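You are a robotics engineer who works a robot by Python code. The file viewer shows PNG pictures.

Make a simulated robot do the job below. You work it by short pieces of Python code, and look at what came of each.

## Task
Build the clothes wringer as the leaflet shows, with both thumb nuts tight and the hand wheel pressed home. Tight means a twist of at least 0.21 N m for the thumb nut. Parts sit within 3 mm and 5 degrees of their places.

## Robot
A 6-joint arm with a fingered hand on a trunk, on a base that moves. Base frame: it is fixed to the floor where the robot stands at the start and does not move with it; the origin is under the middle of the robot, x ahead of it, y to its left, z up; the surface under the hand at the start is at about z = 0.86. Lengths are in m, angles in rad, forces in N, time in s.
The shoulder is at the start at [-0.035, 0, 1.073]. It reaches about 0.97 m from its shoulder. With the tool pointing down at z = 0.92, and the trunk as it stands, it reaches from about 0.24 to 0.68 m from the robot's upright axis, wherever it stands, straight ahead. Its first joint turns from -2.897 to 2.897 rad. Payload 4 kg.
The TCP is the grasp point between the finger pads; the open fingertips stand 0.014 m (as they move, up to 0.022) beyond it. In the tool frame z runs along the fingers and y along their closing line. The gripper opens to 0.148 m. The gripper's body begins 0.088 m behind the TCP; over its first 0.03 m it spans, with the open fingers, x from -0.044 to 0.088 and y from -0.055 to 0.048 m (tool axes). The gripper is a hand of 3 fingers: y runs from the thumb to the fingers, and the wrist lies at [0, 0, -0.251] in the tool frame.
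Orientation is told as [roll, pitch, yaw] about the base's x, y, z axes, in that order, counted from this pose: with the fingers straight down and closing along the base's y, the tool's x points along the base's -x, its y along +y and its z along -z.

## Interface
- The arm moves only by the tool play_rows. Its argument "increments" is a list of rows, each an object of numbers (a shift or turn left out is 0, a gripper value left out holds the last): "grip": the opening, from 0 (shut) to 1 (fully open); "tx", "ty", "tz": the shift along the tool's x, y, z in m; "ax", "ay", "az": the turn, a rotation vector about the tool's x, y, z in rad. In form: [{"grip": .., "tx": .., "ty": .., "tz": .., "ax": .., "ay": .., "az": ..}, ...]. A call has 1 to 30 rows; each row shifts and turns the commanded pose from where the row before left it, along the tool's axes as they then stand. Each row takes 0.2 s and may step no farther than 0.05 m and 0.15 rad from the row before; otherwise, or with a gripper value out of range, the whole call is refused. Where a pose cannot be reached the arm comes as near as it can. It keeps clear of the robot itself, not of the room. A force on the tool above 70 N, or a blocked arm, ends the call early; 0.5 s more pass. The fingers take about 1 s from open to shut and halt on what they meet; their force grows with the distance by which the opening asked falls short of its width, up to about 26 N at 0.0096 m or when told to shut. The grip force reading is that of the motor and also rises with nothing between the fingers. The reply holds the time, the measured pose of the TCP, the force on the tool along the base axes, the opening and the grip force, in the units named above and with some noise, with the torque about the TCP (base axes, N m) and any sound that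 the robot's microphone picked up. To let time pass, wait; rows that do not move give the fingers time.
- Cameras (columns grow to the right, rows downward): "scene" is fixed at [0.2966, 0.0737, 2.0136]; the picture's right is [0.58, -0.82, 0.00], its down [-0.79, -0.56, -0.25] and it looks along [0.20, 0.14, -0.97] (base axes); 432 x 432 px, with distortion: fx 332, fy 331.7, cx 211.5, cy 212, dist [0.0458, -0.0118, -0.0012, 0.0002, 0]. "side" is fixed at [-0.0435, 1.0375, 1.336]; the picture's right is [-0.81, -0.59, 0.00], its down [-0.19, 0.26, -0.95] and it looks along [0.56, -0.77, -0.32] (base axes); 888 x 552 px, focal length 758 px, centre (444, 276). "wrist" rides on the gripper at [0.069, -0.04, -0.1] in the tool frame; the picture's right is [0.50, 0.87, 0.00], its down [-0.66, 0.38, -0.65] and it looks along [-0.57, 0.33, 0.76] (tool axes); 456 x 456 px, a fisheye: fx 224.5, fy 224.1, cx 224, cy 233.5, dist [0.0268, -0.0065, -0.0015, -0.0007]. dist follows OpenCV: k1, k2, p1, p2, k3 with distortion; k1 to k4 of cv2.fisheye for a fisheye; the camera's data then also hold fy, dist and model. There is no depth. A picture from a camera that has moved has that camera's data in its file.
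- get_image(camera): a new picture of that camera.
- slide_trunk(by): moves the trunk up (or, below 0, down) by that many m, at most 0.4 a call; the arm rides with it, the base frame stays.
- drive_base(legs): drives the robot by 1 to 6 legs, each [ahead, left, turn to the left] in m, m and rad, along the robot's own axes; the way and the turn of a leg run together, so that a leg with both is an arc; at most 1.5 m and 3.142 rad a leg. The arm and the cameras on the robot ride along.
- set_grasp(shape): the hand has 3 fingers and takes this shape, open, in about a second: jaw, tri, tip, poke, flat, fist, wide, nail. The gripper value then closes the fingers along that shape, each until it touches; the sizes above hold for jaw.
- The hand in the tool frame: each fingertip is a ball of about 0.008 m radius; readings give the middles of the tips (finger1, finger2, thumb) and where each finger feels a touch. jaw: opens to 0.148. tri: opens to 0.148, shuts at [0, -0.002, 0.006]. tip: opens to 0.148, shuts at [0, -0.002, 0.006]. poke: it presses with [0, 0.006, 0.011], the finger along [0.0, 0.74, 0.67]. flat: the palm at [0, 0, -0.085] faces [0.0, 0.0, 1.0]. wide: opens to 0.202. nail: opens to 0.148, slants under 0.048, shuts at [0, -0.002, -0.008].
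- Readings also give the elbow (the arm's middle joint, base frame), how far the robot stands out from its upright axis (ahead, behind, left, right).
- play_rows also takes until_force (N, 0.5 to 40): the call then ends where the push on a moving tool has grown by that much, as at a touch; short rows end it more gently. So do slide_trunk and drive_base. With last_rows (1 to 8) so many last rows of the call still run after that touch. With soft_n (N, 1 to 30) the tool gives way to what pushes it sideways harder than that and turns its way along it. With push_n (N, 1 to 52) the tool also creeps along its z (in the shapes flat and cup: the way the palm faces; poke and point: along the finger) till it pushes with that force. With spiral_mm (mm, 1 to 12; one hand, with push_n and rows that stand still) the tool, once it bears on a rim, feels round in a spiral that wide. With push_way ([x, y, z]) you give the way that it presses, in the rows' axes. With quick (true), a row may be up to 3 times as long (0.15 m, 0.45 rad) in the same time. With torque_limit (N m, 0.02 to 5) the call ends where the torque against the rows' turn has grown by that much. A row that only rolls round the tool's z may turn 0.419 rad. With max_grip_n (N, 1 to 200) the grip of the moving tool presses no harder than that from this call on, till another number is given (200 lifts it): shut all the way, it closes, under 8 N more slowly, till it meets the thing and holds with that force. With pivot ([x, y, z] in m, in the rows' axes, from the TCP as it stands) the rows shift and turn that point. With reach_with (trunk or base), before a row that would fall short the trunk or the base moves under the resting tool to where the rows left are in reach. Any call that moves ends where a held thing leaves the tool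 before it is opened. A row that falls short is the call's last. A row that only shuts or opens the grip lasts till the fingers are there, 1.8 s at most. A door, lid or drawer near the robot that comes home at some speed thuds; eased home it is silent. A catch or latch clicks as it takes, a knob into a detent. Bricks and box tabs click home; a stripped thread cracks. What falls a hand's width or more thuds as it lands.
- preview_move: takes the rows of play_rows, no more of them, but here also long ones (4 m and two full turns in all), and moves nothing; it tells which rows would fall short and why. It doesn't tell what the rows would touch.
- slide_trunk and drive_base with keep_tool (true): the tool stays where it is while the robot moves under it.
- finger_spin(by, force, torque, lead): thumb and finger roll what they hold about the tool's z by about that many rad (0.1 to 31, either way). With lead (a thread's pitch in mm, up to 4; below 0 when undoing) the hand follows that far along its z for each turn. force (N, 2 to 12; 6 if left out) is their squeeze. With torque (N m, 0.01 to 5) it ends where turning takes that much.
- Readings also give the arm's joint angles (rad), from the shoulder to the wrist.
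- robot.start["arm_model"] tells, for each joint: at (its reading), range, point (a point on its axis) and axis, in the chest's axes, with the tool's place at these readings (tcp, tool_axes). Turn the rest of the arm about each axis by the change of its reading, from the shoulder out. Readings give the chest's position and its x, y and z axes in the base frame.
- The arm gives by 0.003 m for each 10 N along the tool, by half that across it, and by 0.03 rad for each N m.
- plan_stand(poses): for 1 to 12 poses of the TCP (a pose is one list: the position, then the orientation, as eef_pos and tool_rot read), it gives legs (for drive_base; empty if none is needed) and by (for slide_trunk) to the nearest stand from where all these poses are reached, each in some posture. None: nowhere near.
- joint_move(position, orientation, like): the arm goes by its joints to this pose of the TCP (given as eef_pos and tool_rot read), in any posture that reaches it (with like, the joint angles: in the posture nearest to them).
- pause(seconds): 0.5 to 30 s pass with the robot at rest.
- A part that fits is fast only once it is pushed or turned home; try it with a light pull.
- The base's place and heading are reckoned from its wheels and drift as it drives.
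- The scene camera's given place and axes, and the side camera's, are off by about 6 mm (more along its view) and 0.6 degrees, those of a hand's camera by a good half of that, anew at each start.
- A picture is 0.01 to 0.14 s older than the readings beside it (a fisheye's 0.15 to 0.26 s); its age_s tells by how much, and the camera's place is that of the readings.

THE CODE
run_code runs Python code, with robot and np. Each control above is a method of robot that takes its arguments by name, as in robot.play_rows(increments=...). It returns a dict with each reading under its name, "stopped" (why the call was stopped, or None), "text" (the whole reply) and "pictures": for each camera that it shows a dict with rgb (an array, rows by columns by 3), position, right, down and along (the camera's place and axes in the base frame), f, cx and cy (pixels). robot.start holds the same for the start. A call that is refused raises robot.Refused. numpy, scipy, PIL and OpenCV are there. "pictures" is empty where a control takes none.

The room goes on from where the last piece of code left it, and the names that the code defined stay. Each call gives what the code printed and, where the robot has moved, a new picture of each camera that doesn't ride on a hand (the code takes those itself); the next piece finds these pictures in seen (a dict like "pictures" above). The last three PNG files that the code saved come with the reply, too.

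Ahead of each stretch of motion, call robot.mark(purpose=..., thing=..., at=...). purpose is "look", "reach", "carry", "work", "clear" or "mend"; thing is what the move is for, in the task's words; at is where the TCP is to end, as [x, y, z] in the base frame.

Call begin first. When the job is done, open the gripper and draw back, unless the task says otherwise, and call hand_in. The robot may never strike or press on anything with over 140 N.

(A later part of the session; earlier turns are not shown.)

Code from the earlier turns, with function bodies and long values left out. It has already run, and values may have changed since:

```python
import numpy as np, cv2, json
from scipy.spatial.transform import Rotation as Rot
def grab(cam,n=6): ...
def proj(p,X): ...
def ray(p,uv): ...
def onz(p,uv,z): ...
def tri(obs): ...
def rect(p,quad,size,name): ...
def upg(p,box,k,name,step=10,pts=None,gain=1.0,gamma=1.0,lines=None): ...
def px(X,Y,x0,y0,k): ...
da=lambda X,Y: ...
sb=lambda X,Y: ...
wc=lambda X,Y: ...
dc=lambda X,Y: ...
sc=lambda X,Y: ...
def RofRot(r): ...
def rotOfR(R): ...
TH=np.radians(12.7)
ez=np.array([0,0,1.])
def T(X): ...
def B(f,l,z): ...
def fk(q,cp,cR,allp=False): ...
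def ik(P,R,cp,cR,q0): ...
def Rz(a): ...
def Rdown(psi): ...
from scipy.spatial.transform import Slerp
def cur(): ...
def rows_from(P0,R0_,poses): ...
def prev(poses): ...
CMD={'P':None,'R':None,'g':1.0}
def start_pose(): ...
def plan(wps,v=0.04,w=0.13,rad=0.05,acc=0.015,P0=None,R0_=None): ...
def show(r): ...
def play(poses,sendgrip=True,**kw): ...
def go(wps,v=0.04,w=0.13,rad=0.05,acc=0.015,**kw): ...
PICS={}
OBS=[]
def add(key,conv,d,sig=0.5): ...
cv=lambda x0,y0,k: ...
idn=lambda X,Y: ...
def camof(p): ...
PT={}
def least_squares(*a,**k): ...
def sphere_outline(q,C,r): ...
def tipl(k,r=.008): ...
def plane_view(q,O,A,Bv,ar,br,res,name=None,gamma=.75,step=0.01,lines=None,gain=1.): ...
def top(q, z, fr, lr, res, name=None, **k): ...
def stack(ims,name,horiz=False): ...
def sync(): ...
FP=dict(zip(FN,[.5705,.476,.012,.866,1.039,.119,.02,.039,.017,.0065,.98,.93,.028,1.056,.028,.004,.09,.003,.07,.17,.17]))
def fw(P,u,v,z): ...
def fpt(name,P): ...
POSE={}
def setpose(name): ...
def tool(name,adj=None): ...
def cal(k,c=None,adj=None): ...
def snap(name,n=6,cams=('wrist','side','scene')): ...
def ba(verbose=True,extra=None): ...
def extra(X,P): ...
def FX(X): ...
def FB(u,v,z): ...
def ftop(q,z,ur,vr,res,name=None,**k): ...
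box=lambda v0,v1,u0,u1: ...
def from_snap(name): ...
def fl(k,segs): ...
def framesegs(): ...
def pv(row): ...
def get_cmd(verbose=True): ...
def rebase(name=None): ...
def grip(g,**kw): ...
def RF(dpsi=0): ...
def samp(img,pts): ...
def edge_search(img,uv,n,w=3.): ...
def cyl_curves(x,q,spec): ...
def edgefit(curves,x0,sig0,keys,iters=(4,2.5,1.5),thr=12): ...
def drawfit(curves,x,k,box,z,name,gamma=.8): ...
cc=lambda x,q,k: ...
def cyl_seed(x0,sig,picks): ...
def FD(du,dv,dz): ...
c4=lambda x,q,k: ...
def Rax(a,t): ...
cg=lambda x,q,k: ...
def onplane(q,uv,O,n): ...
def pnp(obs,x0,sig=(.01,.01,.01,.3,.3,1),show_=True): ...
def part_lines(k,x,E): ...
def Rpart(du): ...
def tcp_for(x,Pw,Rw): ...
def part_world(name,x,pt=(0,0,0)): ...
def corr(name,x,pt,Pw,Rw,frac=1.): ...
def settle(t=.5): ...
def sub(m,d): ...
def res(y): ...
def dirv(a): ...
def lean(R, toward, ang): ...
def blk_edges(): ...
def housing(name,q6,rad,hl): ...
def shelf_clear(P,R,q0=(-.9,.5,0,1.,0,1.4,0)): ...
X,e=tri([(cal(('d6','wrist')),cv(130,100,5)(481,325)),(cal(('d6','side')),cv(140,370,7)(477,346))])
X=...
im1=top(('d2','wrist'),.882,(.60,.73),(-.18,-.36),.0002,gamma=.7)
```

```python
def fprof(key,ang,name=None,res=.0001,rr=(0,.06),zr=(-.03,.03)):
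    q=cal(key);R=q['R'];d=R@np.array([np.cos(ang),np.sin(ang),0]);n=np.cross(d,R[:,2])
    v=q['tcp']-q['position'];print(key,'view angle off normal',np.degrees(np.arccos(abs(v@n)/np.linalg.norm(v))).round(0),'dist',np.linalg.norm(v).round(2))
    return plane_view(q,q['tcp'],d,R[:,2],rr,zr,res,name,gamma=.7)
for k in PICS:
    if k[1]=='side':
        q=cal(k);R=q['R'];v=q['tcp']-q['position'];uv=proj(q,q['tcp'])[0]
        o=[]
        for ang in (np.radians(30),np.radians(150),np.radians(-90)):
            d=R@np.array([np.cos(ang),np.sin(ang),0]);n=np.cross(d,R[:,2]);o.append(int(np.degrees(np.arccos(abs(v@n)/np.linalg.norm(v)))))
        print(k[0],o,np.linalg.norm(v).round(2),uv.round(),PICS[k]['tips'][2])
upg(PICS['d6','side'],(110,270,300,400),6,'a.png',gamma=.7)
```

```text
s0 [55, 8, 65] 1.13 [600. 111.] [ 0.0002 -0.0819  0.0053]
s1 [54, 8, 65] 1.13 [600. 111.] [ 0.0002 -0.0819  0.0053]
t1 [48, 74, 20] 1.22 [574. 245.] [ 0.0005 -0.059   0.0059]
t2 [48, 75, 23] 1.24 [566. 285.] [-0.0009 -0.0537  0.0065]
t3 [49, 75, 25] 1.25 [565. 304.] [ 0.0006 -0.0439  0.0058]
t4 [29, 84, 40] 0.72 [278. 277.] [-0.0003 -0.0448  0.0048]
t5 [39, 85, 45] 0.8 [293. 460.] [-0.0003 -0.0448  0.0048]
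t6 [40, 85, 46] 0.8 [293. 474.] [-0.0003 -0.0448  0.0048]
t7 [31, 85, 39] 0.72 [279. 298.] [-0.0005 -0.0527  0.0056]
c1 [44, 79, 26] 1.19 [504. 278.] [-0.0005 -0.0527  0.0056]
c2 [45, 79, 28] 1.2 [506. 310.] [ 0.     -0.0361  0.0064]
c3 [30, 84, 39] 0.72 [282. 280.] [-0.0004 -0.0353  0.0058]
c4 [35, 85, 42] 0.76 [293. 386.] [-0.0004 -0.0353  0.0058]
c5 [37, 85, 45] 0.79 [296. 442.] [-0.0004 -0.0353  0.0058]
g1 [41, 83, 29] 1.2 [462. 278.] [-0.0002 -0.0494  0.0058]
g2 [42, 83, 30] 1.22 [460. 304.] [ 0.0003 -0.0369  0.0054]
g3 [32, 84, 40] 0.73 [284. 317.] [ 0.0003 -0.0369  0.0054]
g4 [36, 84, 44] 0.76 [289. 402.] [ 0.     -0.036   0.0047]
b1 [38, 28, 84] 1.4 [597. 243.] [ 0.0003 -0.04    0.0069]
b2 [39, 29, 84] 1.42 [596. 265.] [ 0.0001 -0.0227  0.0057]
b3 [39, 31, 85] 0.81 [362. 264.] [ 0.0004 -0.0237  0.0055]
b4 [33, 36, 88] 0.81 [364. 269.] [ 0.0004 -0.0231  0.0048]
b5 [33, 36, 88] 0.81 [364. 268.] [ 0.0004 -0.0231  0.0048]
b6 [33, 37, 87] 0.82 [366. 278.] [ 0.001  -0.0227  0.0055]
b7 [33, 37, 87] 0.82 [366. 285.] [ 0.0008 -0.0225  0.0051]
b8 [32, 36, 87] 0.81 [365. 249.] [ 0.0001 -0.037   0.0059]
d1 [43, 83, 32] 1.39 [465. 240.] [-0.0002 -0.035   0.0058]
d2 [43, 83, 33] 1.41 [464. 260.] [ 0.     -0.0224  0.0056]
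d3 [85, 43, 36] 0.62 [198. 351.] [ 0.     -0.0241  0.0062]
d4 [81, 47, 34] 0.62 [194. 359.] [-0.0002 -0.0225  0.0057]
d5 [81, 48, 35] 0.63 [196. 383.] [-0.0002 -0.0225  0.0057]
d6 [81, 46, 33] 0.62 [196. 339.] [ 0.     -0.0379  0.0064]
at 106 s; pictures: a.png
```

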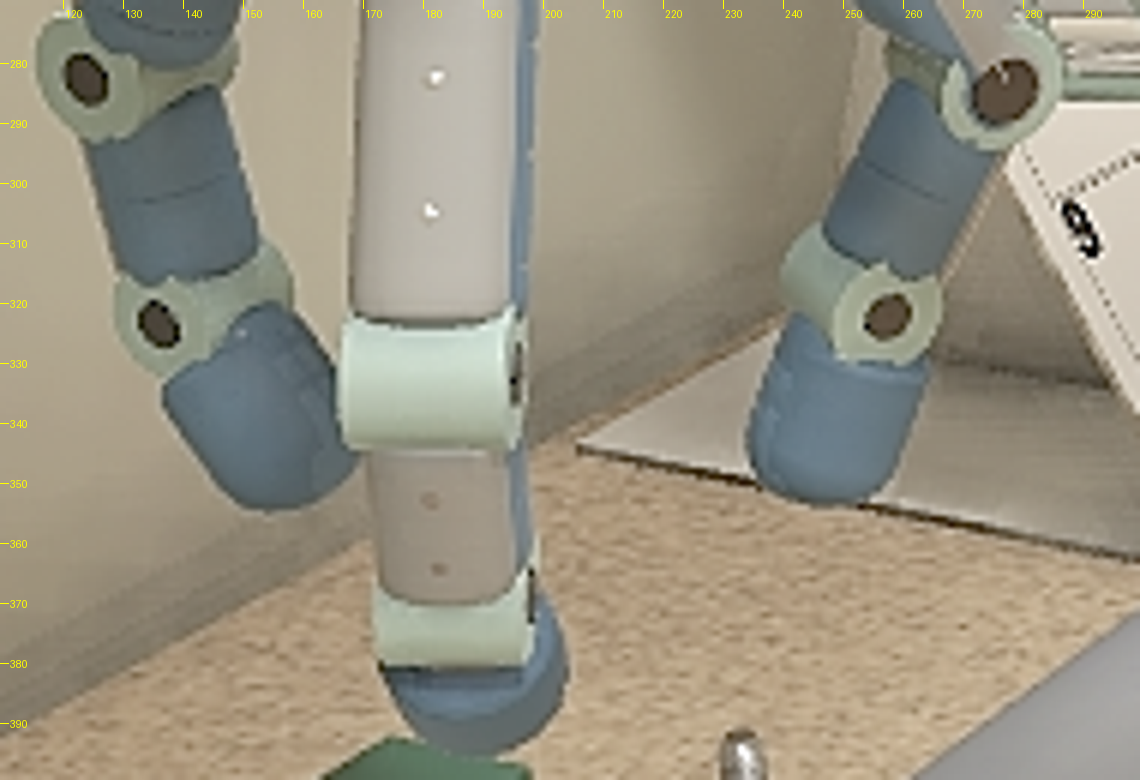

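```python
ims=[fprof(('d6','side'),np.radians(-90),rr=(.015,.075),zr=(-.035,.03),res=.00012),fprof(('t2','side'),np.radians(-90),rr=(.03,.09),zr=(-.035,.03),res=.00012)]
stack(ims,'a.png',True)
ims=[fprof(('b8','side'),np.radians(30),rr=(.015,.075),zr=(-.035,.03),res=.00012),fprof(('b3','side'),np.radians(150),rr=(.0,.06),zr=(-.035,.03),res=.00012)]
stack(ims,'b.png',True)
print(PICS['b8','side']['tips'],PICS['b3','side']['tips'])
print(robot.start.keys())
```

```text
('d6', 'side') view angle off normal 33.0 dist 0.62
('t2', 'side') view angle off normal 24.0 dist 1.24
('b8', 'side') view angle off normal 33.0 dist 0.81
('b3', 'side') view angle off normal 31.0 dist 0.81
[[ 0.032   0.018   0.0062]
 [-0.0329  0.019   0.0065]
 [ 0.0001 -0.037   0.0059]] [[ 0.0138  0.0072  0.0015]
 [-0.0189  0.011   0.0058]
 [ 0.0004 -0.0237  0.0055]]
dict_keys(['stopped', 'text', 'time', 'eef_pos', 'tool_rot', 'contact_force', 'moment', 'opening', 'grasp_force', 'shape', 'fingertips', 'joint angles', 'elbow', 'trunk travel left (down, up)', 'robot x, y, heading', 'stands out', 'chest position', 'chest axes', 'pictures', 'arm_model'])
at 106 s; pictures: a.png, b.png
```

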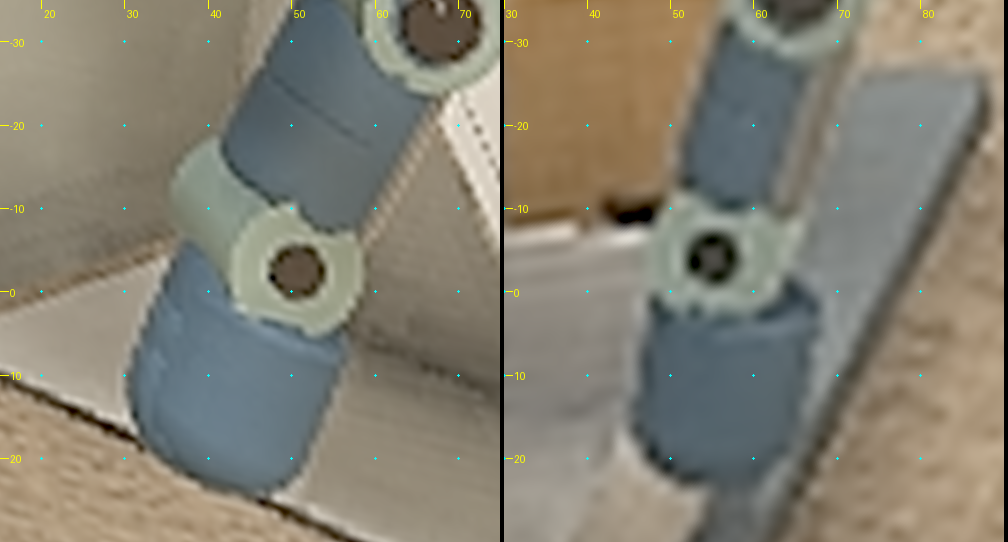

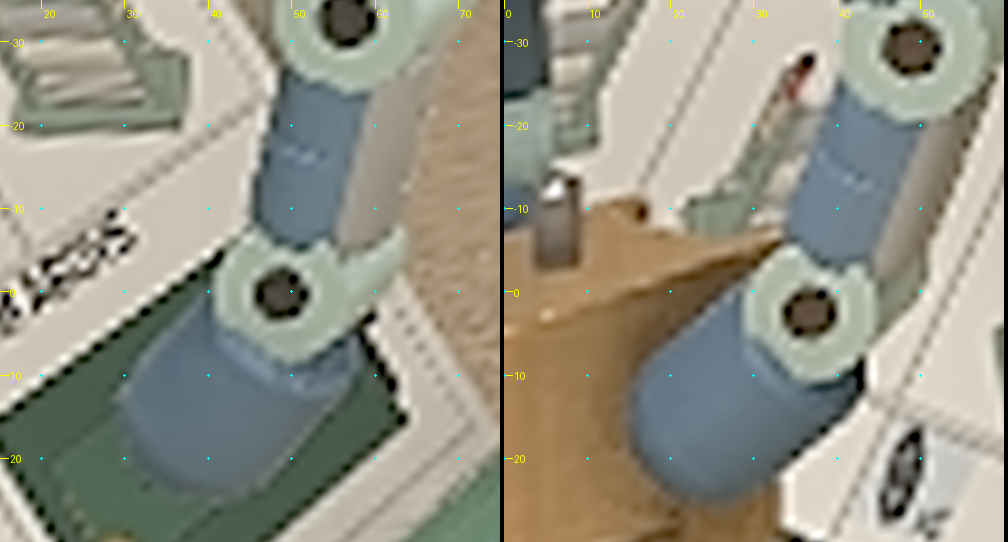

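```python
def tp(key,z,f,l): return proj(cal(key),B(f,l,z))[0]
idc=lambda x,y:(x,y)
add(('d2','wrist'),cv(90,190,9),{'red1':(522,468),'nut2':(907,715),'peg2':(743,547)})
add(('d1','wrist'),idc,{'red2':tp(('d1','wrist'),.882,.6465,-.3241),'nut2':tp(('d1','wrist'),.882,.6965,-.3130),'nut1':tp(('d1','wrist'),.882,.6151,-.2062),'peg2':tp(('d1','wrist'),.882,.6718,-.2935)})
add(('d2','wrist'),idc,{'nut1':tp(('d2','wrist'),.882,.6156,-.2068)})
add(('b1','wrist'),idc,{'red1':tp(('b1','wrist'),.882,.650,-.2877)})
add(('d6','side'),cv(455,240,8),{'red1':(308,195),'red2':(370,155),'peg2':(233,208),'nut2':(165,155),'nut1':(332,332)})
ba(verbose=['red','nut','peg','pin'],extra=extra)
for n in('b3','b7','d5'): print(n,T(POSE[n][0]),np.degrees(rotOfR(Rz(-TH)@POSE[n][1])).round(1))
```

```text
rms 0.75
wrist [ 0.9 -1.2 -3.4 -7.  -1.3  2.5] sd [0.3 1.5 1.6 1.  0.9 0.9]
side [11.2  5.7 -0.3 -3.4 -7.4 -1.5] sd [0.9 2.2 1.2 0.8 0.8 1.1]
scene [-6.6  3.3  5.4  3.2 -3.2 -7.7] sd [4.2 3.7 2.3 3.2 3.4 1.1]
cf=567.0(0.3) cl=477.4(0.3) yaw=20.2(0.9) zb=868.0(2.3) zt=1039.3(2.2) a=118.2(0.2) t=19.3(0.2) W=39.5(0.1) w1=15.8(0.1) w2=6.7(0.1) zs=980.3(2.2) z0=926.3(2.3) sf=28.1(0.2) zst=1057.6(2.2) ri=29.8(0.4) rw=3.8(0.7) rl=89.1(0.3) rh=4.4(0.6) pw=73.4(0.3) pl=167.0(2.0) pr=168.9(0.5)
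nut1 [ 0.6145 -0.208   0.8786] [0.4 0.5 2.3]
nut2 [ 0.6979 -0.3173  0.8785] [1.  1.3 2.5]
peg1 [ 0.4522 -0.2647  0.8646] [0.5 0.6 2.3]
peg2 [ 0.6745 -0.3044  0.8726] [1.1 2.  2.8]
pinL [0.5631 0.606  1.0288] [0.8 0.5 2.4]
pinR [0.5697 0.3493 1.0284] [0.5 0.5 2.3]
red1 [ 0.6495 -0.2885  0.8833] [0.5 0.6 2.3]
red2 [ 0.6465 -0.3233  0.8832] [0.8 1.2 2.4]
  big ('b1', 'wrist') F:W,-a-t,zb [-0.2 -1.3]
  big ('c3', 'side') T:cam [-0.2  1.4]
  big ('c3', 'wrist') F:-W,-a-t,zt [-0.1  1.3]
  big ('g2', 'wrist') bar_LF [-1.2 -0.3]
  big ('s1', 'wrist') bar_RF [-0.4 -1.8]
  big ('t1', 'side') wheel [ 1.3 -0.1]
  big ('t1', 'side') F:-pw,-pr,zb [-0.  -1.5]
  big ('t3', 'side') T:cam [-0.   1.3]
  big ('t4', 'wrist') F:-W,a,zt [-1.4  0.2]
  big ('t4', 'wrist') blk2_pin [-0.2 -1.6]
  big ('t7', 'wrist') F:-w2,-a-t,z0 [-1.4 -0.4]
b3 [0.566  0.3504 1.0823] [-1.2 -2.2 24.9]
b7 [0.5626 0.3485 1.0579] [-1.2 -2.1 31.7]
d5 [0.5712 0.6052 1.058 ] [  1.8  -5.3 -27.9]
at 106 s; pictures: none, as the robot has not moved
```

```python
D=np.radians
def Rbuf(psi,ld,a=5.5): return lean(Rdown(D(psi)),dirv(D(psi+ld)),D(a))
Rp1=Rbuf(-80,210)
print(T(Rp1[:,2]),[np.degrees(np.arctan2(*T(Rp1@np.array([np.cos(a),np.sin(a),0]))[[1,0]])).round(0) for a in D([30,150,-90])],[T(Rp1@np.array([np.cos(a),np.sin(a),0]))[2].round(3) for a in D([30,150,-90])])
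Pg=PT['red1']+.0017*ez-Rp1[:,2]*.0128
Ph=Pg+.024*ez
P0,R0c=CMD['P'],CMD['R']
mid=lambda t:Slerp([0,1],Rot.from_matrix([R0c,Rp1]))(t).as_matrix()
wps=[(B(.555,.52,1.112),mid(.03),.38),(B(.565,.28,1.112),mid(.3),.3),(B(.635,-.24,1.0),mid(.95),.2),(Ph+.03*ez,Rp1,.2),(Ph,Rp1,.2)]
pl=plan(wps,v=.045)
print(len(pl),[shelf_clear(p[0],p[1]) for p in pl[:6]])
print(robot.preview_move(increments=rows_from(P0,R0c,pl)[:30])['text'])
```

```text
[ 0.0616 -0.0734 -0.9954] [np.float64(70.0), np.float64(-50.0), np.float64(-170.0)] [np.float64(-0.048), np.float64(0.096), np.float64(-0.048)]
25 [(0.016, 0.0), (0.033, 0.0), (0.063, 0.0), (0.098, 0.0), (0.132, 0.0), (0.166, 0.0)]
every row is in reach
fingertips at the last pose, as now bent (base frame): [[0.701, -0.101, 0.914], [0.725, -0.16, 0.919], [0.661, -0.153, 0.914]]
at 106 s; pictures: scene, side
```

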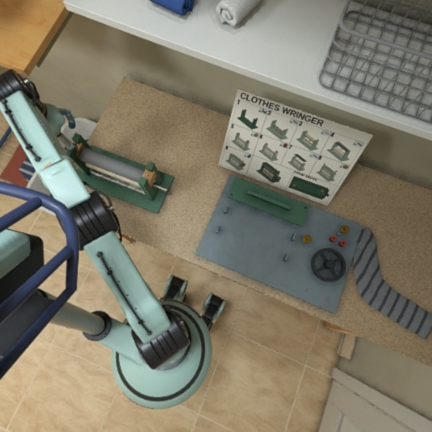

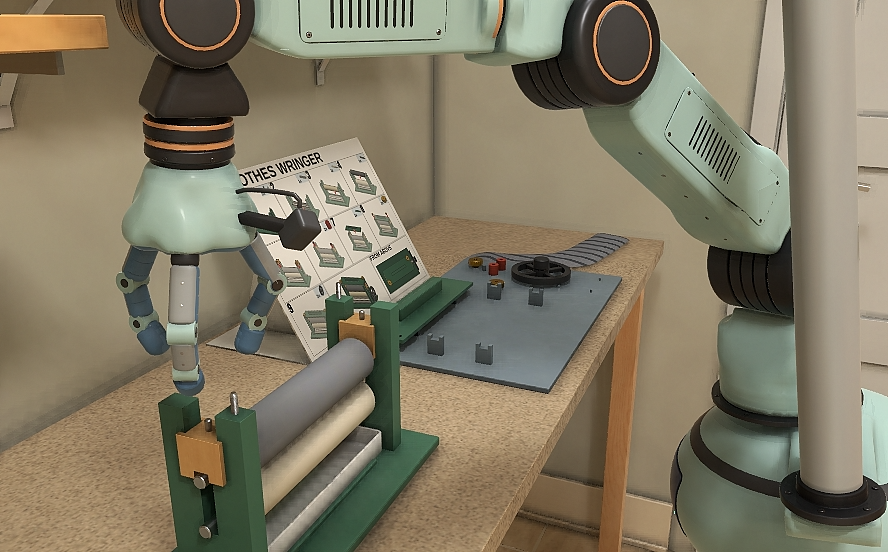

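```python
robot.mark(purpose='reach',thing='red buffer',at=[float(x) for x in Pg])
play(pl);settle();snap('e1');rebase('e1')
top(('e1','wrist'),PT['red1'][2],(.60,.72),(-.23,-.36),.00015,gamma=.7).save('a.png')
upg(PICS['e1','side'],(450,210,550,300),10,'b.png',gamma=.7)
```

```text
t 111.5 stopped None TCP(flz) [ 0.6505 -0.2848  0.9215] rot [  2.35  -4.64 -80.25] F(flz) [-0.2  0.2  0.5] M [ 0.029 -0.007 -0.06 ]
   opening: 0.0286 | grasp_force: 0.1 | fingertips: [[0.0198, 0.011, 0.0061], [-0.0196, 0.012, 0.0055], [0.0007, -0.022, 0.0052]] | joint angles: [0.648, 0.625, 0.0, 1.349, 0.098, 0.944, -0.894] | joints allow a turn about the tool's z of: [3.84, -2.094] | trunk [-0.225, 0.092]
t 112.0 stopped None TCP(flz) [ 0.6506 -0.2846  0.922 ] rot [  2.35  -4.7  -80.14] F(flz) [ 0.2 -0.1 -0.8] M [ 0.02  -0.004 -0.04 ]
   mean force: [-0.11, -0.21, 0.05] | opening: 0.0286 | grasp_force: 0.0 | fingertips: [[0.0198, 0.011, 0.0061], [-0.0196, 0.012, 0.0055], [0.0007, -0.022, 0.0052]] | joint angles: [0.648, 0.625, 0.0, 1.351, 0.098, 0.942, -0.894] | trunk [-0.225, 0.092]
e1 pose [ 0.6505 -0.2853  0.9227] [  2.4   -4.68 -80.17]
cmd [ 0.6481 -0.2877  0.9213] [  2.71  -4.73 -80.08] fit 0.0011
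  measured-commanded [2.4 2.4 1.4] [ 0.    0.31 -0.12]
at 112 s; pictures: scene, side, a.png, b.png
```

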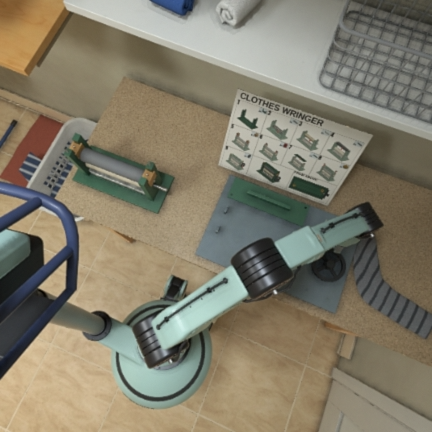

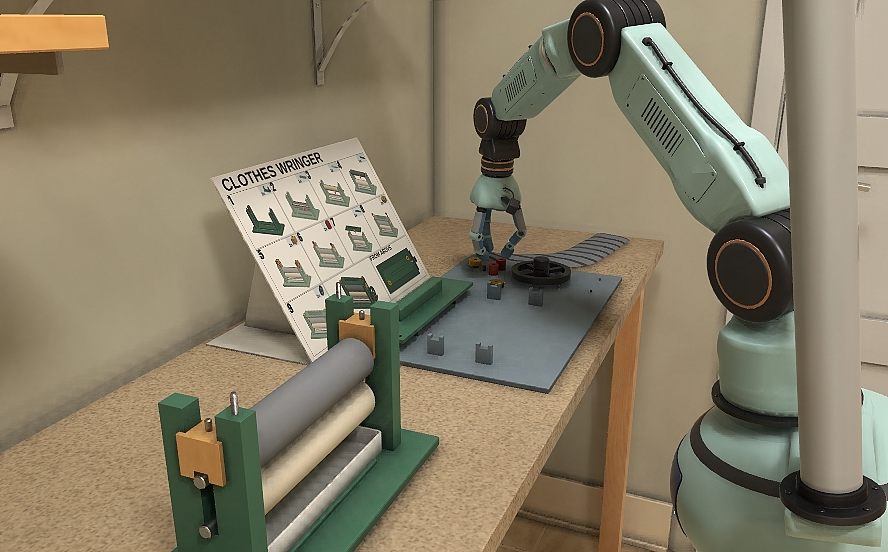

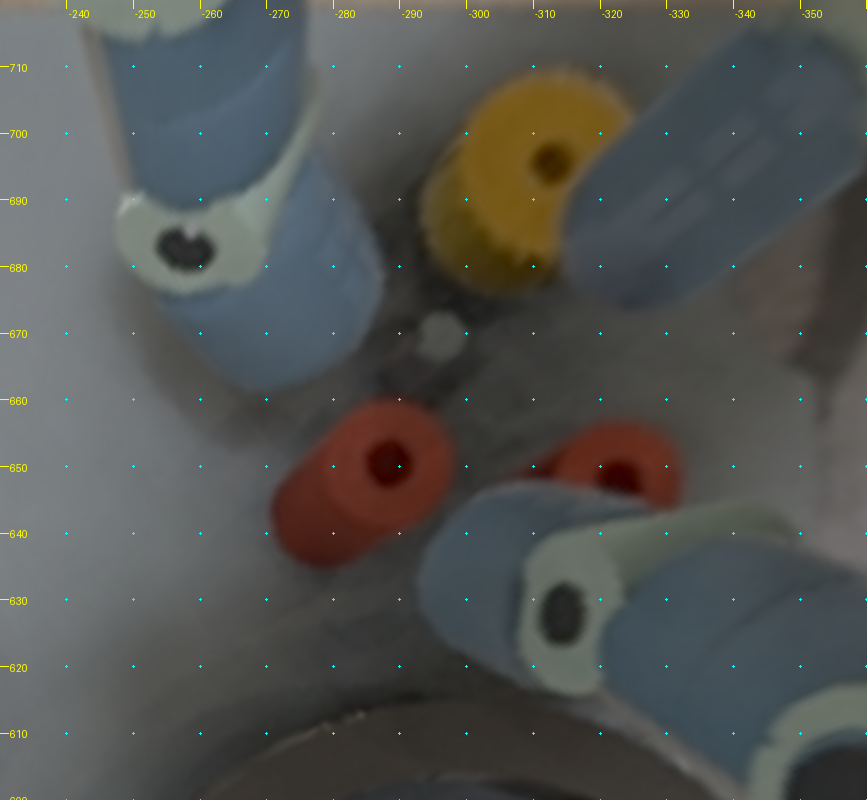

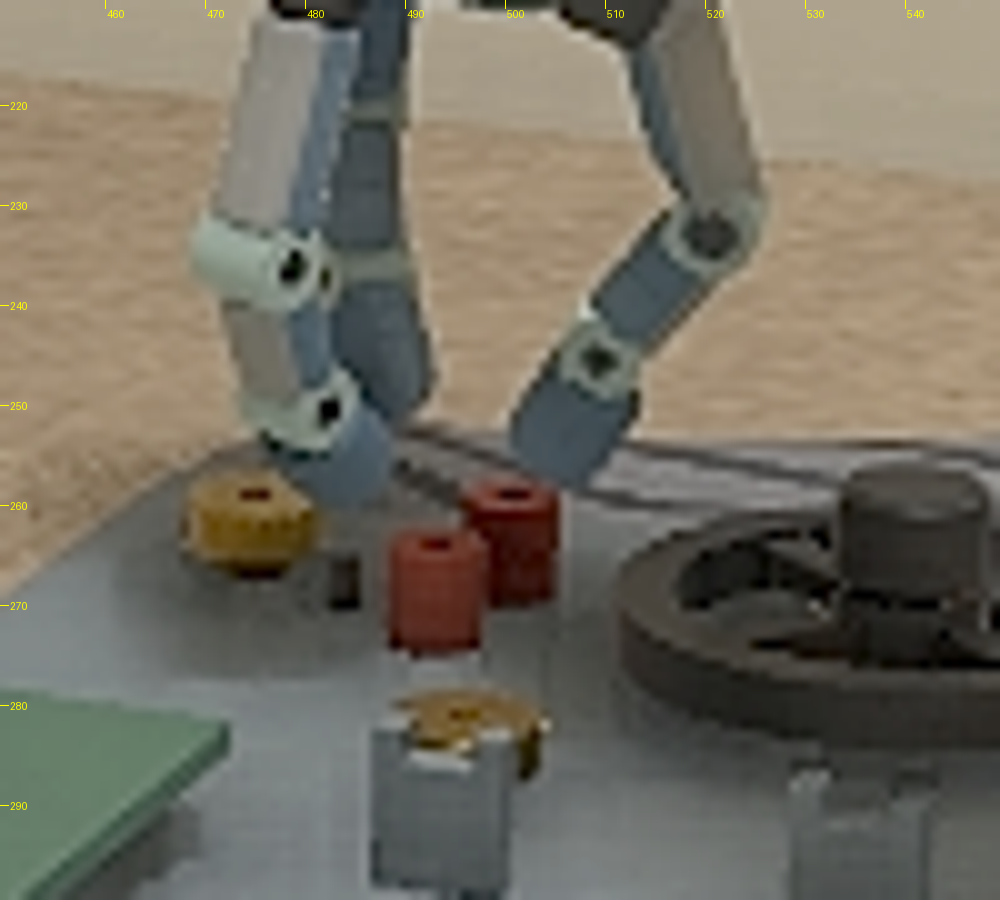

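```python
def cyl_parts(C,a,Rr,H,rh,q,spec):
    """C top centre, a axis (up). angles counted from the direction to the camera"""
    d=q['position']-C;d=d-a*(d@a);L=np.linalg.norm(d);d/=L;b=np.cross(a,d);out=[]
    for kind,A in spec:
        if kind=='sil':
            sg,h0,h1=A;off=Rr*(d*Rr/L+sg*b*np.sqrt(1-(Rr/L)**2));out.append(C+off-np.linspace(h0,h1,8)[:,None]*H*a)
        else:
            t=np.radians(np.linspace(A[0],A[1],max(4,int(abs(A[1]-A[0])/12))))[:,None]
            r_,h_={'top':(Rr,0),'hole':(rh,0),'bot':(Rr,H)}[kind];out.append(C-h_*a+r_*(np.cos(t)*d+np.sin(t)*b))
    return out
SP={('e1','wrist'):[('top',(0,350)),('hole',(0,350)),('sil',(1,.15,.9)),('sil',(-1,.15,.9)),('bot',(-70,70))],
    ('d6','side'):[('sil',(1,.2,.85)),('sil',(-1,.2,.85)),('bot',(-50,50)),('top',(140,220))]}
def bc(x,q,k): return cyl_parts(B(*x[:3]),ez,x[3],x[4],x[5],q,SP[k])
xb=edgefit(bc,np.r_[T(PT['red1']),.0093,.0205,.0034],[.002]*3+[.001,.002,.001],list(SP),iters=(2.5,1.8,1.2),thr=6)
uv=proj(cal(('e1','wrist')),PT['red1'])[0].astype(int)
drawfit(bc,xb,('e1','wrist'),(uv[0]-50,uv[1]-55,uv[0]+50,uv[1]+45),9,'a.png',gamma=.6)
drawfit(bc,xb,('d6','side'),(475,250,515,285),20,'b.png')
```

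```text
fit [ 650.4 -288.4  883.1    9.5   19.7    3.5] sd [0.2 0.2 0.4 0.1 0.3 0.1] med 0.27
at 112 s; pictures: a.png, b.png
```

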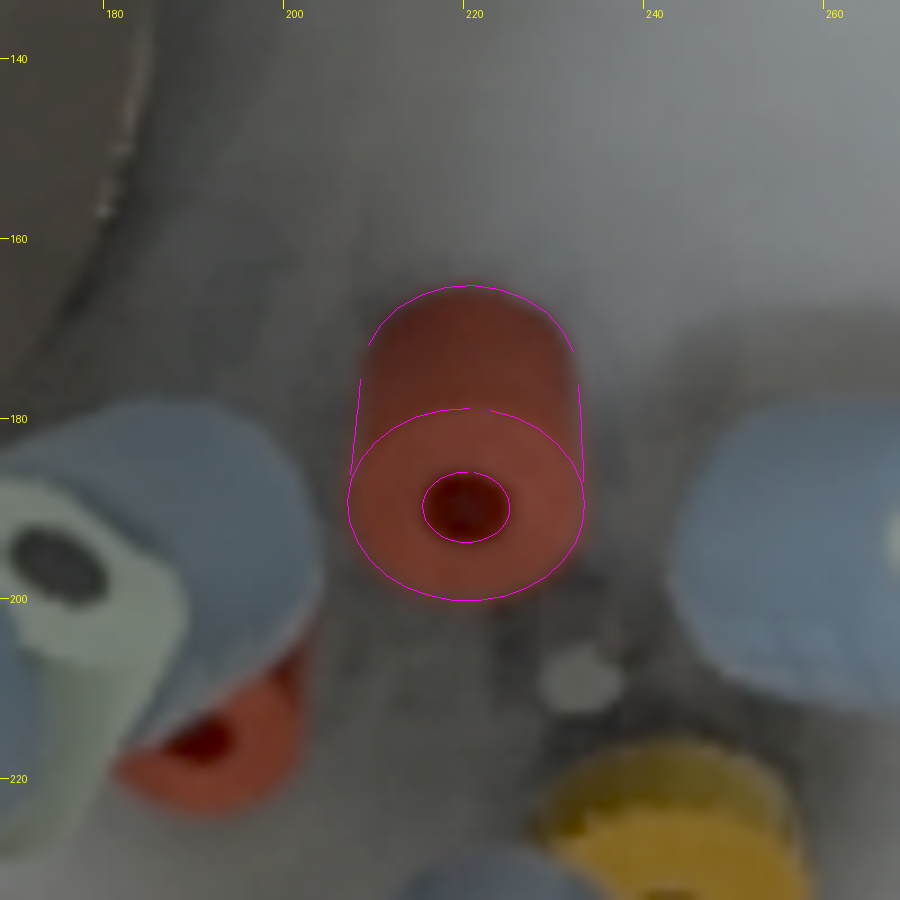

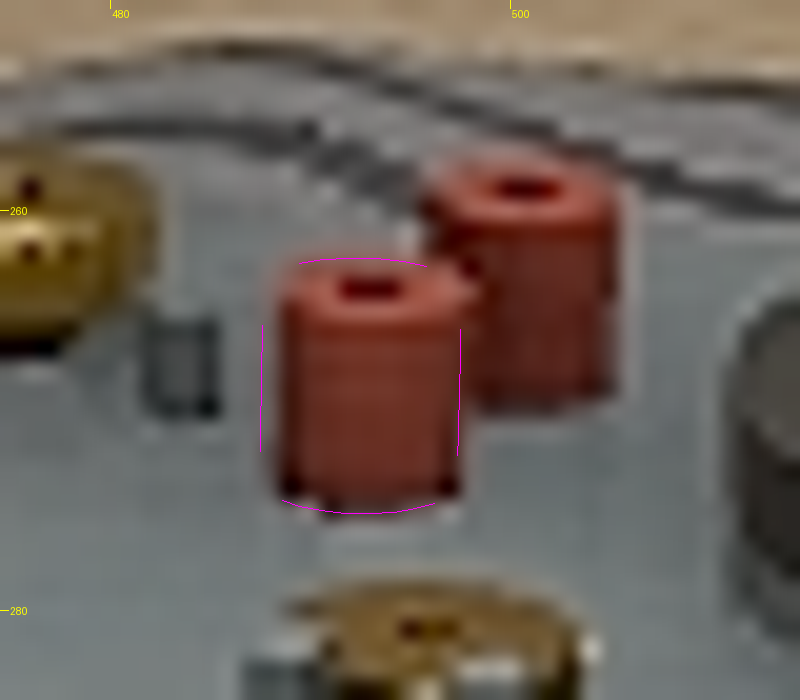

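```python
C1=B(.6502,-.2884,.8832)
Pm,Rm=tool('e1')
Pg=C1+.0022*ez-Rm[:,2]*.0130
Pc=CMD['P']+(Pg-Pm)
print(T(Pg),T(Pc))
go([(Pc+.012*ez,CMD['R'],None),(Pc,CMD['R'],None)],v=.008,acc=.004,rad=.006)
settle();snap('e2');rebase('e2');print((T(tool('e2')[0]-Pg)*1000).round(1))
upg(PICS['e2','wrist'],(160,170,290,290),8,'a.png',gamma=.6)
upg(PICS['e2','side'],(465,235,525,285),16,'b.png',gamma=.7)
```

```text
[ 0.6495 -0.2874  0.8983] [ 0.6471 -0.2898  0.897 ]
t 113.4 stopped None TCP(flz) [ 0.6471 -0.2895  0.8967] rot [  2.41  -4.53 -80.19] F(flz) [ 0.2 -0.  -0.1] M [-0.002 -0.01  -0.01 ]
   opening: 0.0286 | grasp_force: 0.0 | fingertips: [[0.0198, 0.011, 0.0061], [-0.0196, 0.012, 0.0055], [0.0007, -0.022, 0.0052]] | joint angles: [0.651, 0.658, 0.0, 1.372, 0.103, 0.892, -0.906] | joints allow a turn about the tool's z of: [3.84, -2.094] | trunk [-0.225, 0.092]
t 113.9 stopped None TCP(flz) [ 0.6472 -0.2897  0.897 ] rot [  2.35  -4.7  -80.14] F(flz) [ 0.1 -0.2  0.3] M [0.002 0.01  0.02 ]
   mean force: [0.14, 0.57, 0.08] | opening: 0.0286 | grasp_force: 0.1 | fingertips: [[0.0198, 0.011, 0.0061], [-0.0196, 0.012, 0.0055], [0.0007, -0.022, 0.0052]] | joint angles: [0.651, 0.658, 0.0, 1.372, 0.103, 0.892, -0.906] | trunk [-0.225, 0.092]
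e2 pose [ 0.6477 -0.2898  0.8969] [  2.39  -4.69 -80.19]
cmd [ 0.6473 -0.2898  0.897 ] [  2.71  -4.74 -80.08] fit 0.0012
  measured-commanded [ 0.4 -0.  -0.1] [-0.01  0.32 -0.13]
[-1.7 -2.4 -1.4]
at 114 s; pictures: scene, side, a.png, b.png
```

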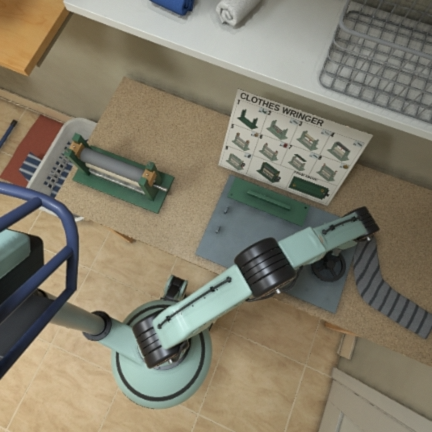

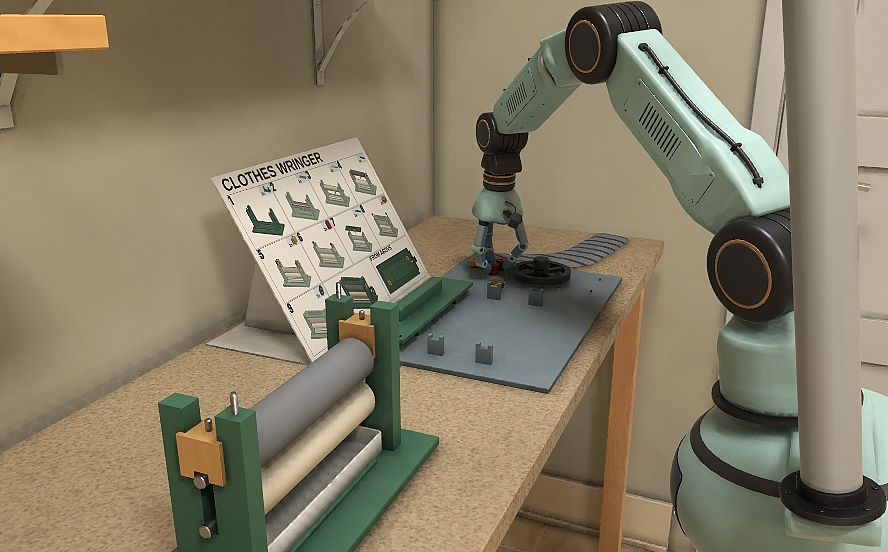

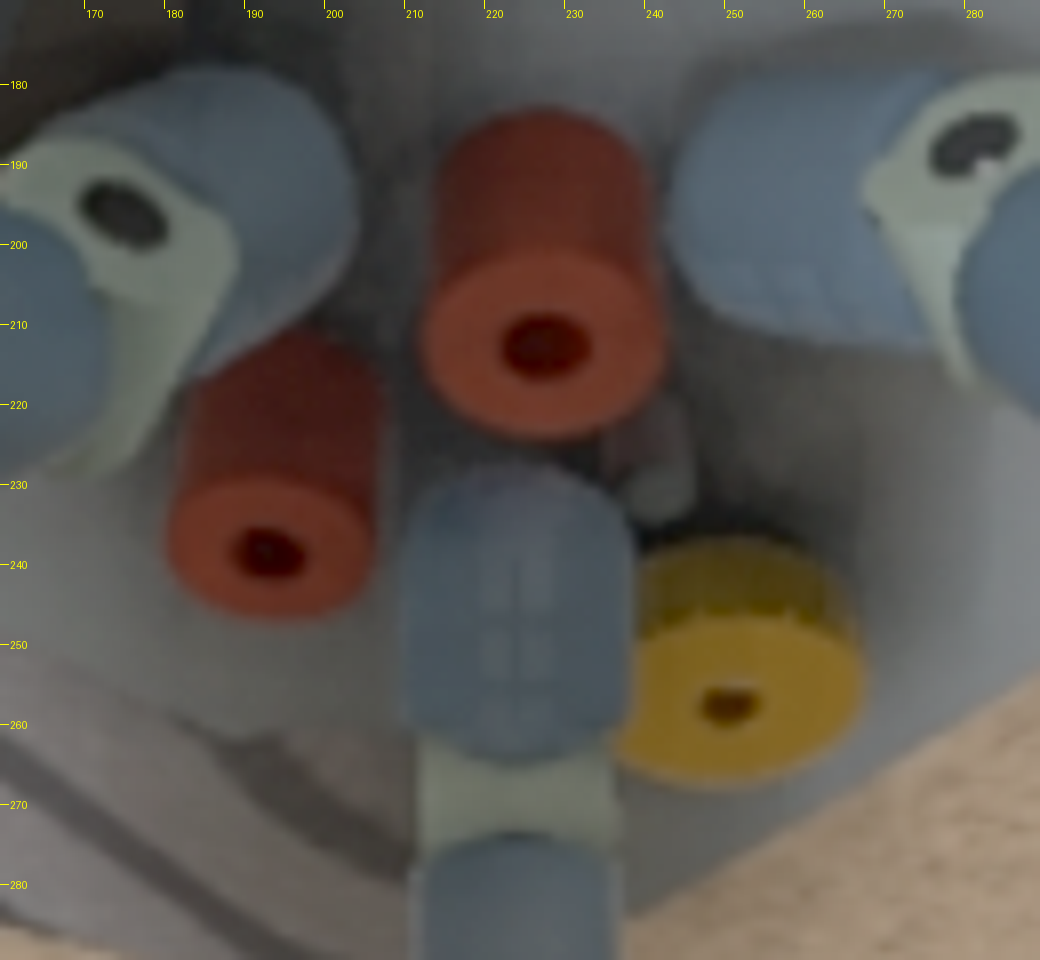

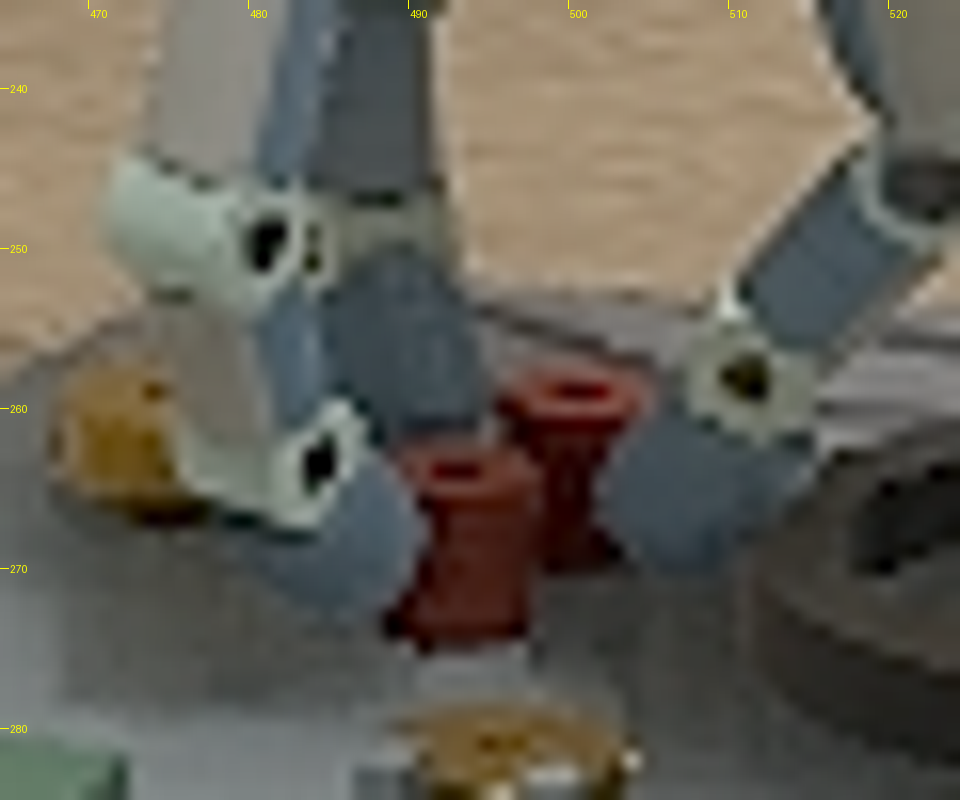

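```python
Pc=CMD['P']+(Pg-tool('e2')[0])+.0010*ez
Rc=CMD['R'];P0=CMD['P']
play([(P0+(Pc-P0)*.5,Rc,.19),(Pc,Rc,.17),(Pc,Rc,.16)],max_grip_n=4)
grip(0.,max_grip_n=4)
settle();snap('e3');rebase('e3');print((T(tool('e3')[0]-Pg)*1000).round(1))
upg(PICS['e3','wrist'],(160,170,290,290),8,'a.png',gamma=.6)
upg(PICS['e3','side'],(465,235,525,285),16,'b.png',gamma=.7)
```

```text
t 115.1 stopped None TCP(flz) [ 0.6486 -0.287   0.9005] rot [  2.35  -4.7  -80.14] F(flz) [0.3 0.1 0.2] M [-0.002 -0.01   0.02 ]
   opening: 0.0221 | grasp_force: 0.1 | fingertips: [[0.0169, 0.0101, 0.0054], [-0.0174, 0.0088, 0.0064], [0.0, -0.0203, 0.0059]] | joint angles: [0.648, 0.654, 0.0, 1.367, 0.101, 0.897, -0.899] | joints allow a turn about the tool's z of: [3.84, -2.094] | trunk [-0.225, 0.092]
t 116.2 stopped None TCP(flz) [ 0.6485 -0.2871  0.9   ] rot [  2.46  -4.7  -80.14] F(flz) [ 0.7 -0.9  1.3] M [-0.02   0.004  0.01 ]
   mean force: [0.06, -0.1, 0.66] | opening: 0.0135 | grasp_force: 4.0 | fingertips: [[0.0127, 0.0082, 0.0059], [-0.0134, 0.0067, 0.0061], [-0.0001, -0.0143, 0.0056]] | touch: [[0.008, 0.0052, 0.0067], [-0.0079, 0.0053, 0.0083], [0.0022, -0.008, 0.006]] | joint angles: [0.648, 0.654, 0.0, 1.368, 0.101, 0.895, -0.899] | joints allow a turn about the tool's z of: [3.84, -2.094] | trunk [-0.225, 0.092]
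t 116.7 stopped None TCP(flz) [ 0.6485 -0.2871  0.9001] rot [  2.46  -4.7  -80.14] F(flz) [-0.2  0.3  0.5] M [ 0.013 -0.034 -0.04 ]
   mean force: [0.66, -0.13, 0.6] | opening: 0.0136 | grasp_force: 3.8 | fingertips: [[0.0139, 0.0079, 0.0062], [-0.013, 0.0075, 0.006], [-0.0001, -0.0143, 0.0056]] | touch: [[0.009, 0.0053, 0.007], [-0.0077, 0.0057, 0.008], [0.0014, -0.0077, 0.0058]] | joint angles: [0.648, 0.654, 0.0, 1.368, 0.101, 0.897, -0.899] | trunk [-0.225, 0.092]
e3 pose [ 0.6498 -0.287   0.9007] [  2.45  -4.68 -80.13]
cmd [ 0.6494 -0.2869  0.8998] [  2.7   -4.74 -80.07] fit 0.0009
  measured-commanded [ 0.4 -0.1  0.9] [ 0.01  0.26 -0.08]
[0.3 0.4 2.4]
at 117 s; pictures: scene, side, a.png, b.png
```

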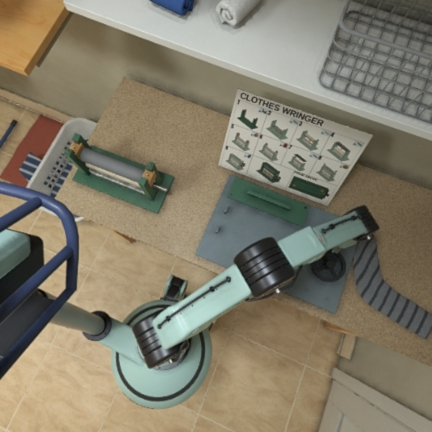

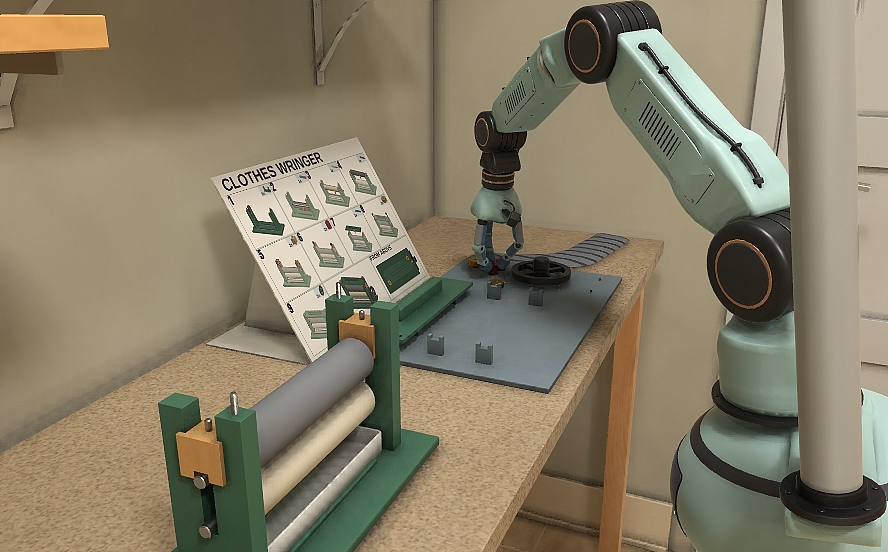

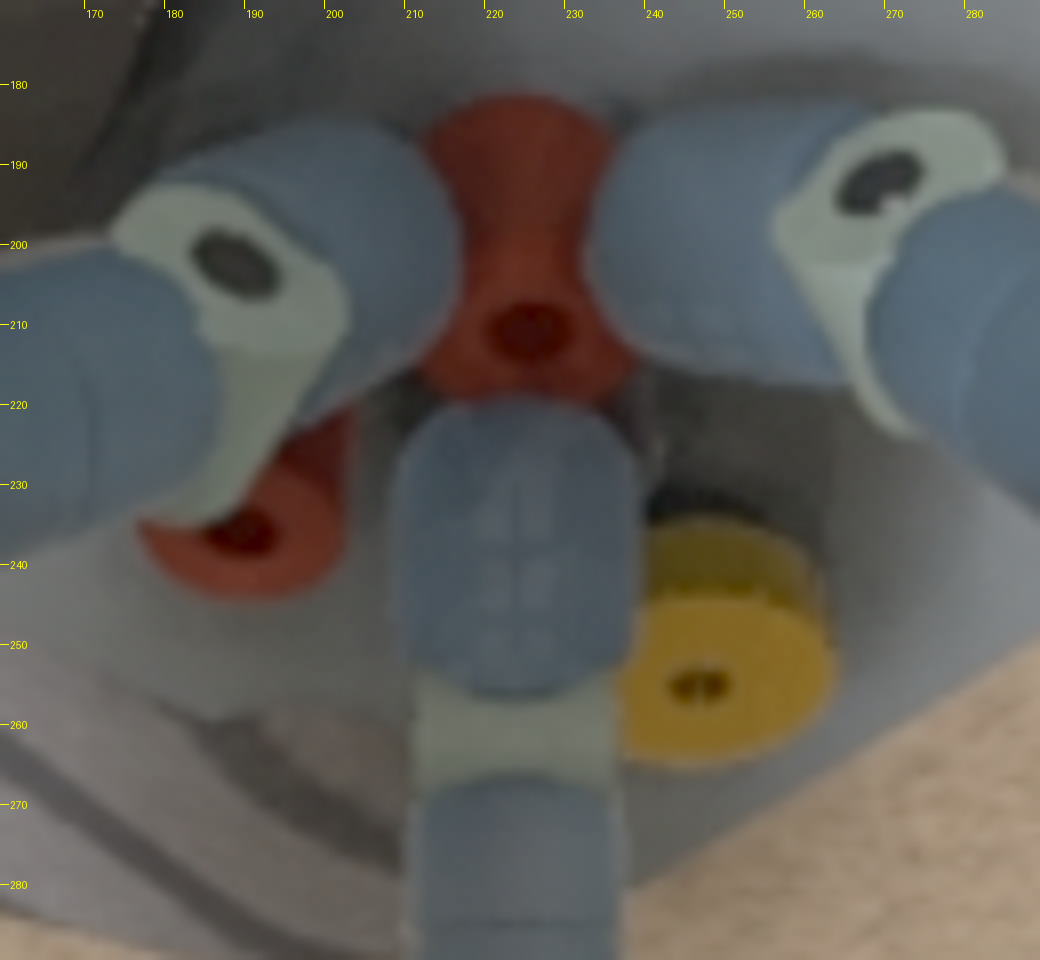

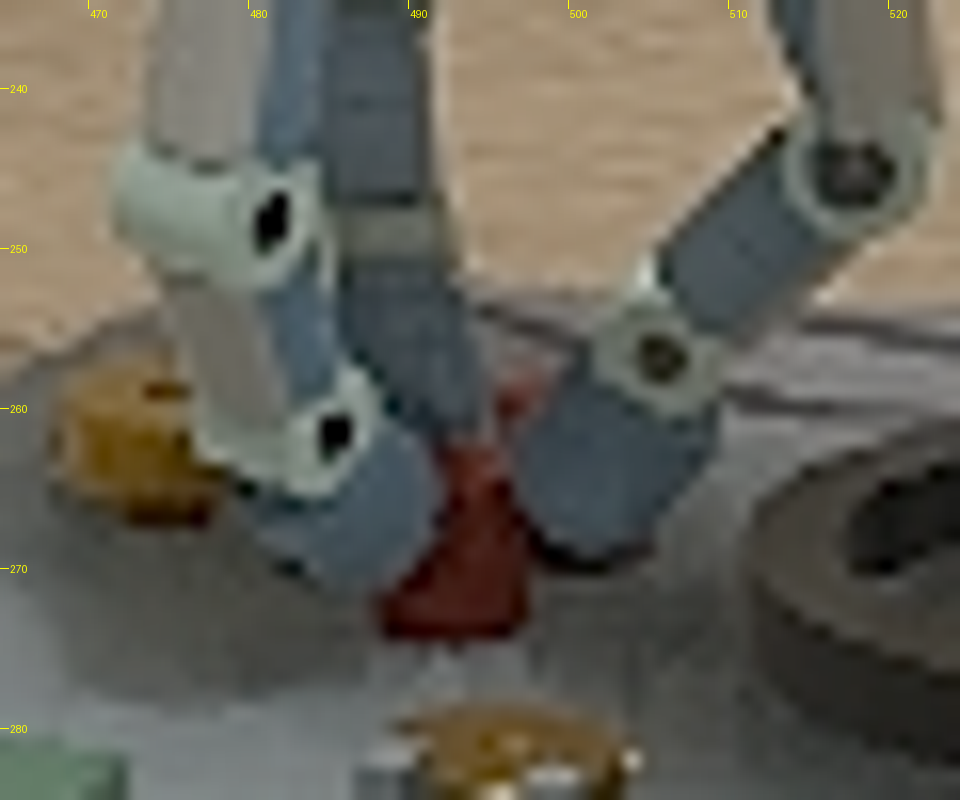

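```python
RL=Rbuf(-30+np.degrees(FP['yaw']),210)
print(FX(PT['pinL']),FX(PT['pinR']))
pinL=PT['pinL'].copy()
Ph=pinL+(.007+.020)*ez-RL[:,2]*.016
P0,R0c=CMD['P'],CMD['R']
mid=lambda t:Slerp([0,1],Rot.from_matrix([R0c,RL]))(t).as_matrix()
wps=[(P0+.05*ez,R0c,None),(B(.63,-.20,1.02),mid(.1),None),(B(.562,.26,1.118),mid(.7),None),(B(.560,.56,1.118),mid(1),None),(Ph+.032*ez,RL,None),(Ph,RL,None)]
pl=plan(wps,v=.04,acc=.006,rad=.04)
print(len(pl),[shelf_clear(p[0],p[1]) for p in pl[-9:]],[T(p[0]).round(3) for p in pl[-9:]])
robot.mark(purpose='carry',thing='red buffer',at=[float(x) for x in Ph-.010*ez])
play(pl,sendgrip=False);settle();snap('e4');rebase('e4')
upg(PICS['e4','wrist'],(170,140,280,250),9,'a.png',gamma=.6,pts=proj(cal(('e4','wrist')),pinL))
upg(PICS['e4','side'],(160,360,260,460),10,'b.png',gamma=.7,pts=proj(cal(('e4','side')),pinL))
```

```text
[-0.0013  0.1287  1.0288] [ 0.0002 -0.1281  1.0284]
32 [(0.135, 0.0), (0.103, 0.0), (0.07, 0.0), (0.046, 0.0), (0.027, 0.0), (0.018, 0.0), (0.018, 0.0), (0.018, 0.0), (0.018, 0.0)] [array([0.561, 0.45 , 1.118]), array([0.56 , 0.49 , 1.118]), array([0.56 , 0.529, 1.118]), array([0.56 , 0.562, 1.116]), array([0.561, 0.589, 1.109]), array([0.561, 0.604, 1.099]), array([0.562, 0.606, 1.085]), array([0.562, 0.606, 1.075]), array([0.562, 0.606, 1.072])]
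t 123.9 stopped None TCP(flz) [0.5629 0.6062 1.0727] rot [  2.75  -4.93 -29.09] F(flz) [-0.4 -0.  -0.5] M [ 0.027 -0.016  0.01 ]
   opening: 0.013 | grasp_force: 2.9 | fingertips: [[0.0112, 0.0058, 0.0045], [-0.0117, 0.0075, 0.0048], [0.0002, -0.012, 0.0046]] | touch: [[0.0039, 0.0029, 0.0066], [-0.0092, 0.0077, 0.0139], [-0.002, -0.0062, 0.0074]] | joint angles: [-1.023, 0.665, 0.0, 0.913, -0.227, 1.424, -0.058] | joints allow a turn about the tool's z of: [2.967, -2.793] | trunk [-0.225, 0.092]
t 124.4 stopped None TCP(flz) [0.5629 0.6062 1.0727] rot [  2.75  -4.93 -29.09] F(flz) [ 0.3  0.1 -1. ] M [-0.007 -0.029 -0.01 ]
   mean force: [0.05, -0.09, 0.29] | opening: 0.0125 | grasp_force: 3.0 | fingertips: [[0.0112, 0.0058, 0.0045], [-0.0113, 0.0069, 0.0068], [0.0002, -0.012, 0.0046]] | touch: [[0.0051, 0.0029, 0.0064], [-0.0092, 0.0085, 0.0141], [-0.0016, -0.0057, 0.0079]] | joint angles: [-1.023, 0.665, 0.0, 0.913, -0.225, 1.424, -0.058] | trunk [-0.225, 0.092]
e4 pose [0.5636 0.6059 1.0731] [  2.8   -4.88 -29.02]
cmd [0.5615 0.6057 1.0719] [  2.78  -4.78 -28.97] fit 0.0012
  measured-commanded [2.1 0.2 1.2] [-0.03 -0.1  -0.05]
at 124 s; pictures: scene, side, a.png, b.png
```

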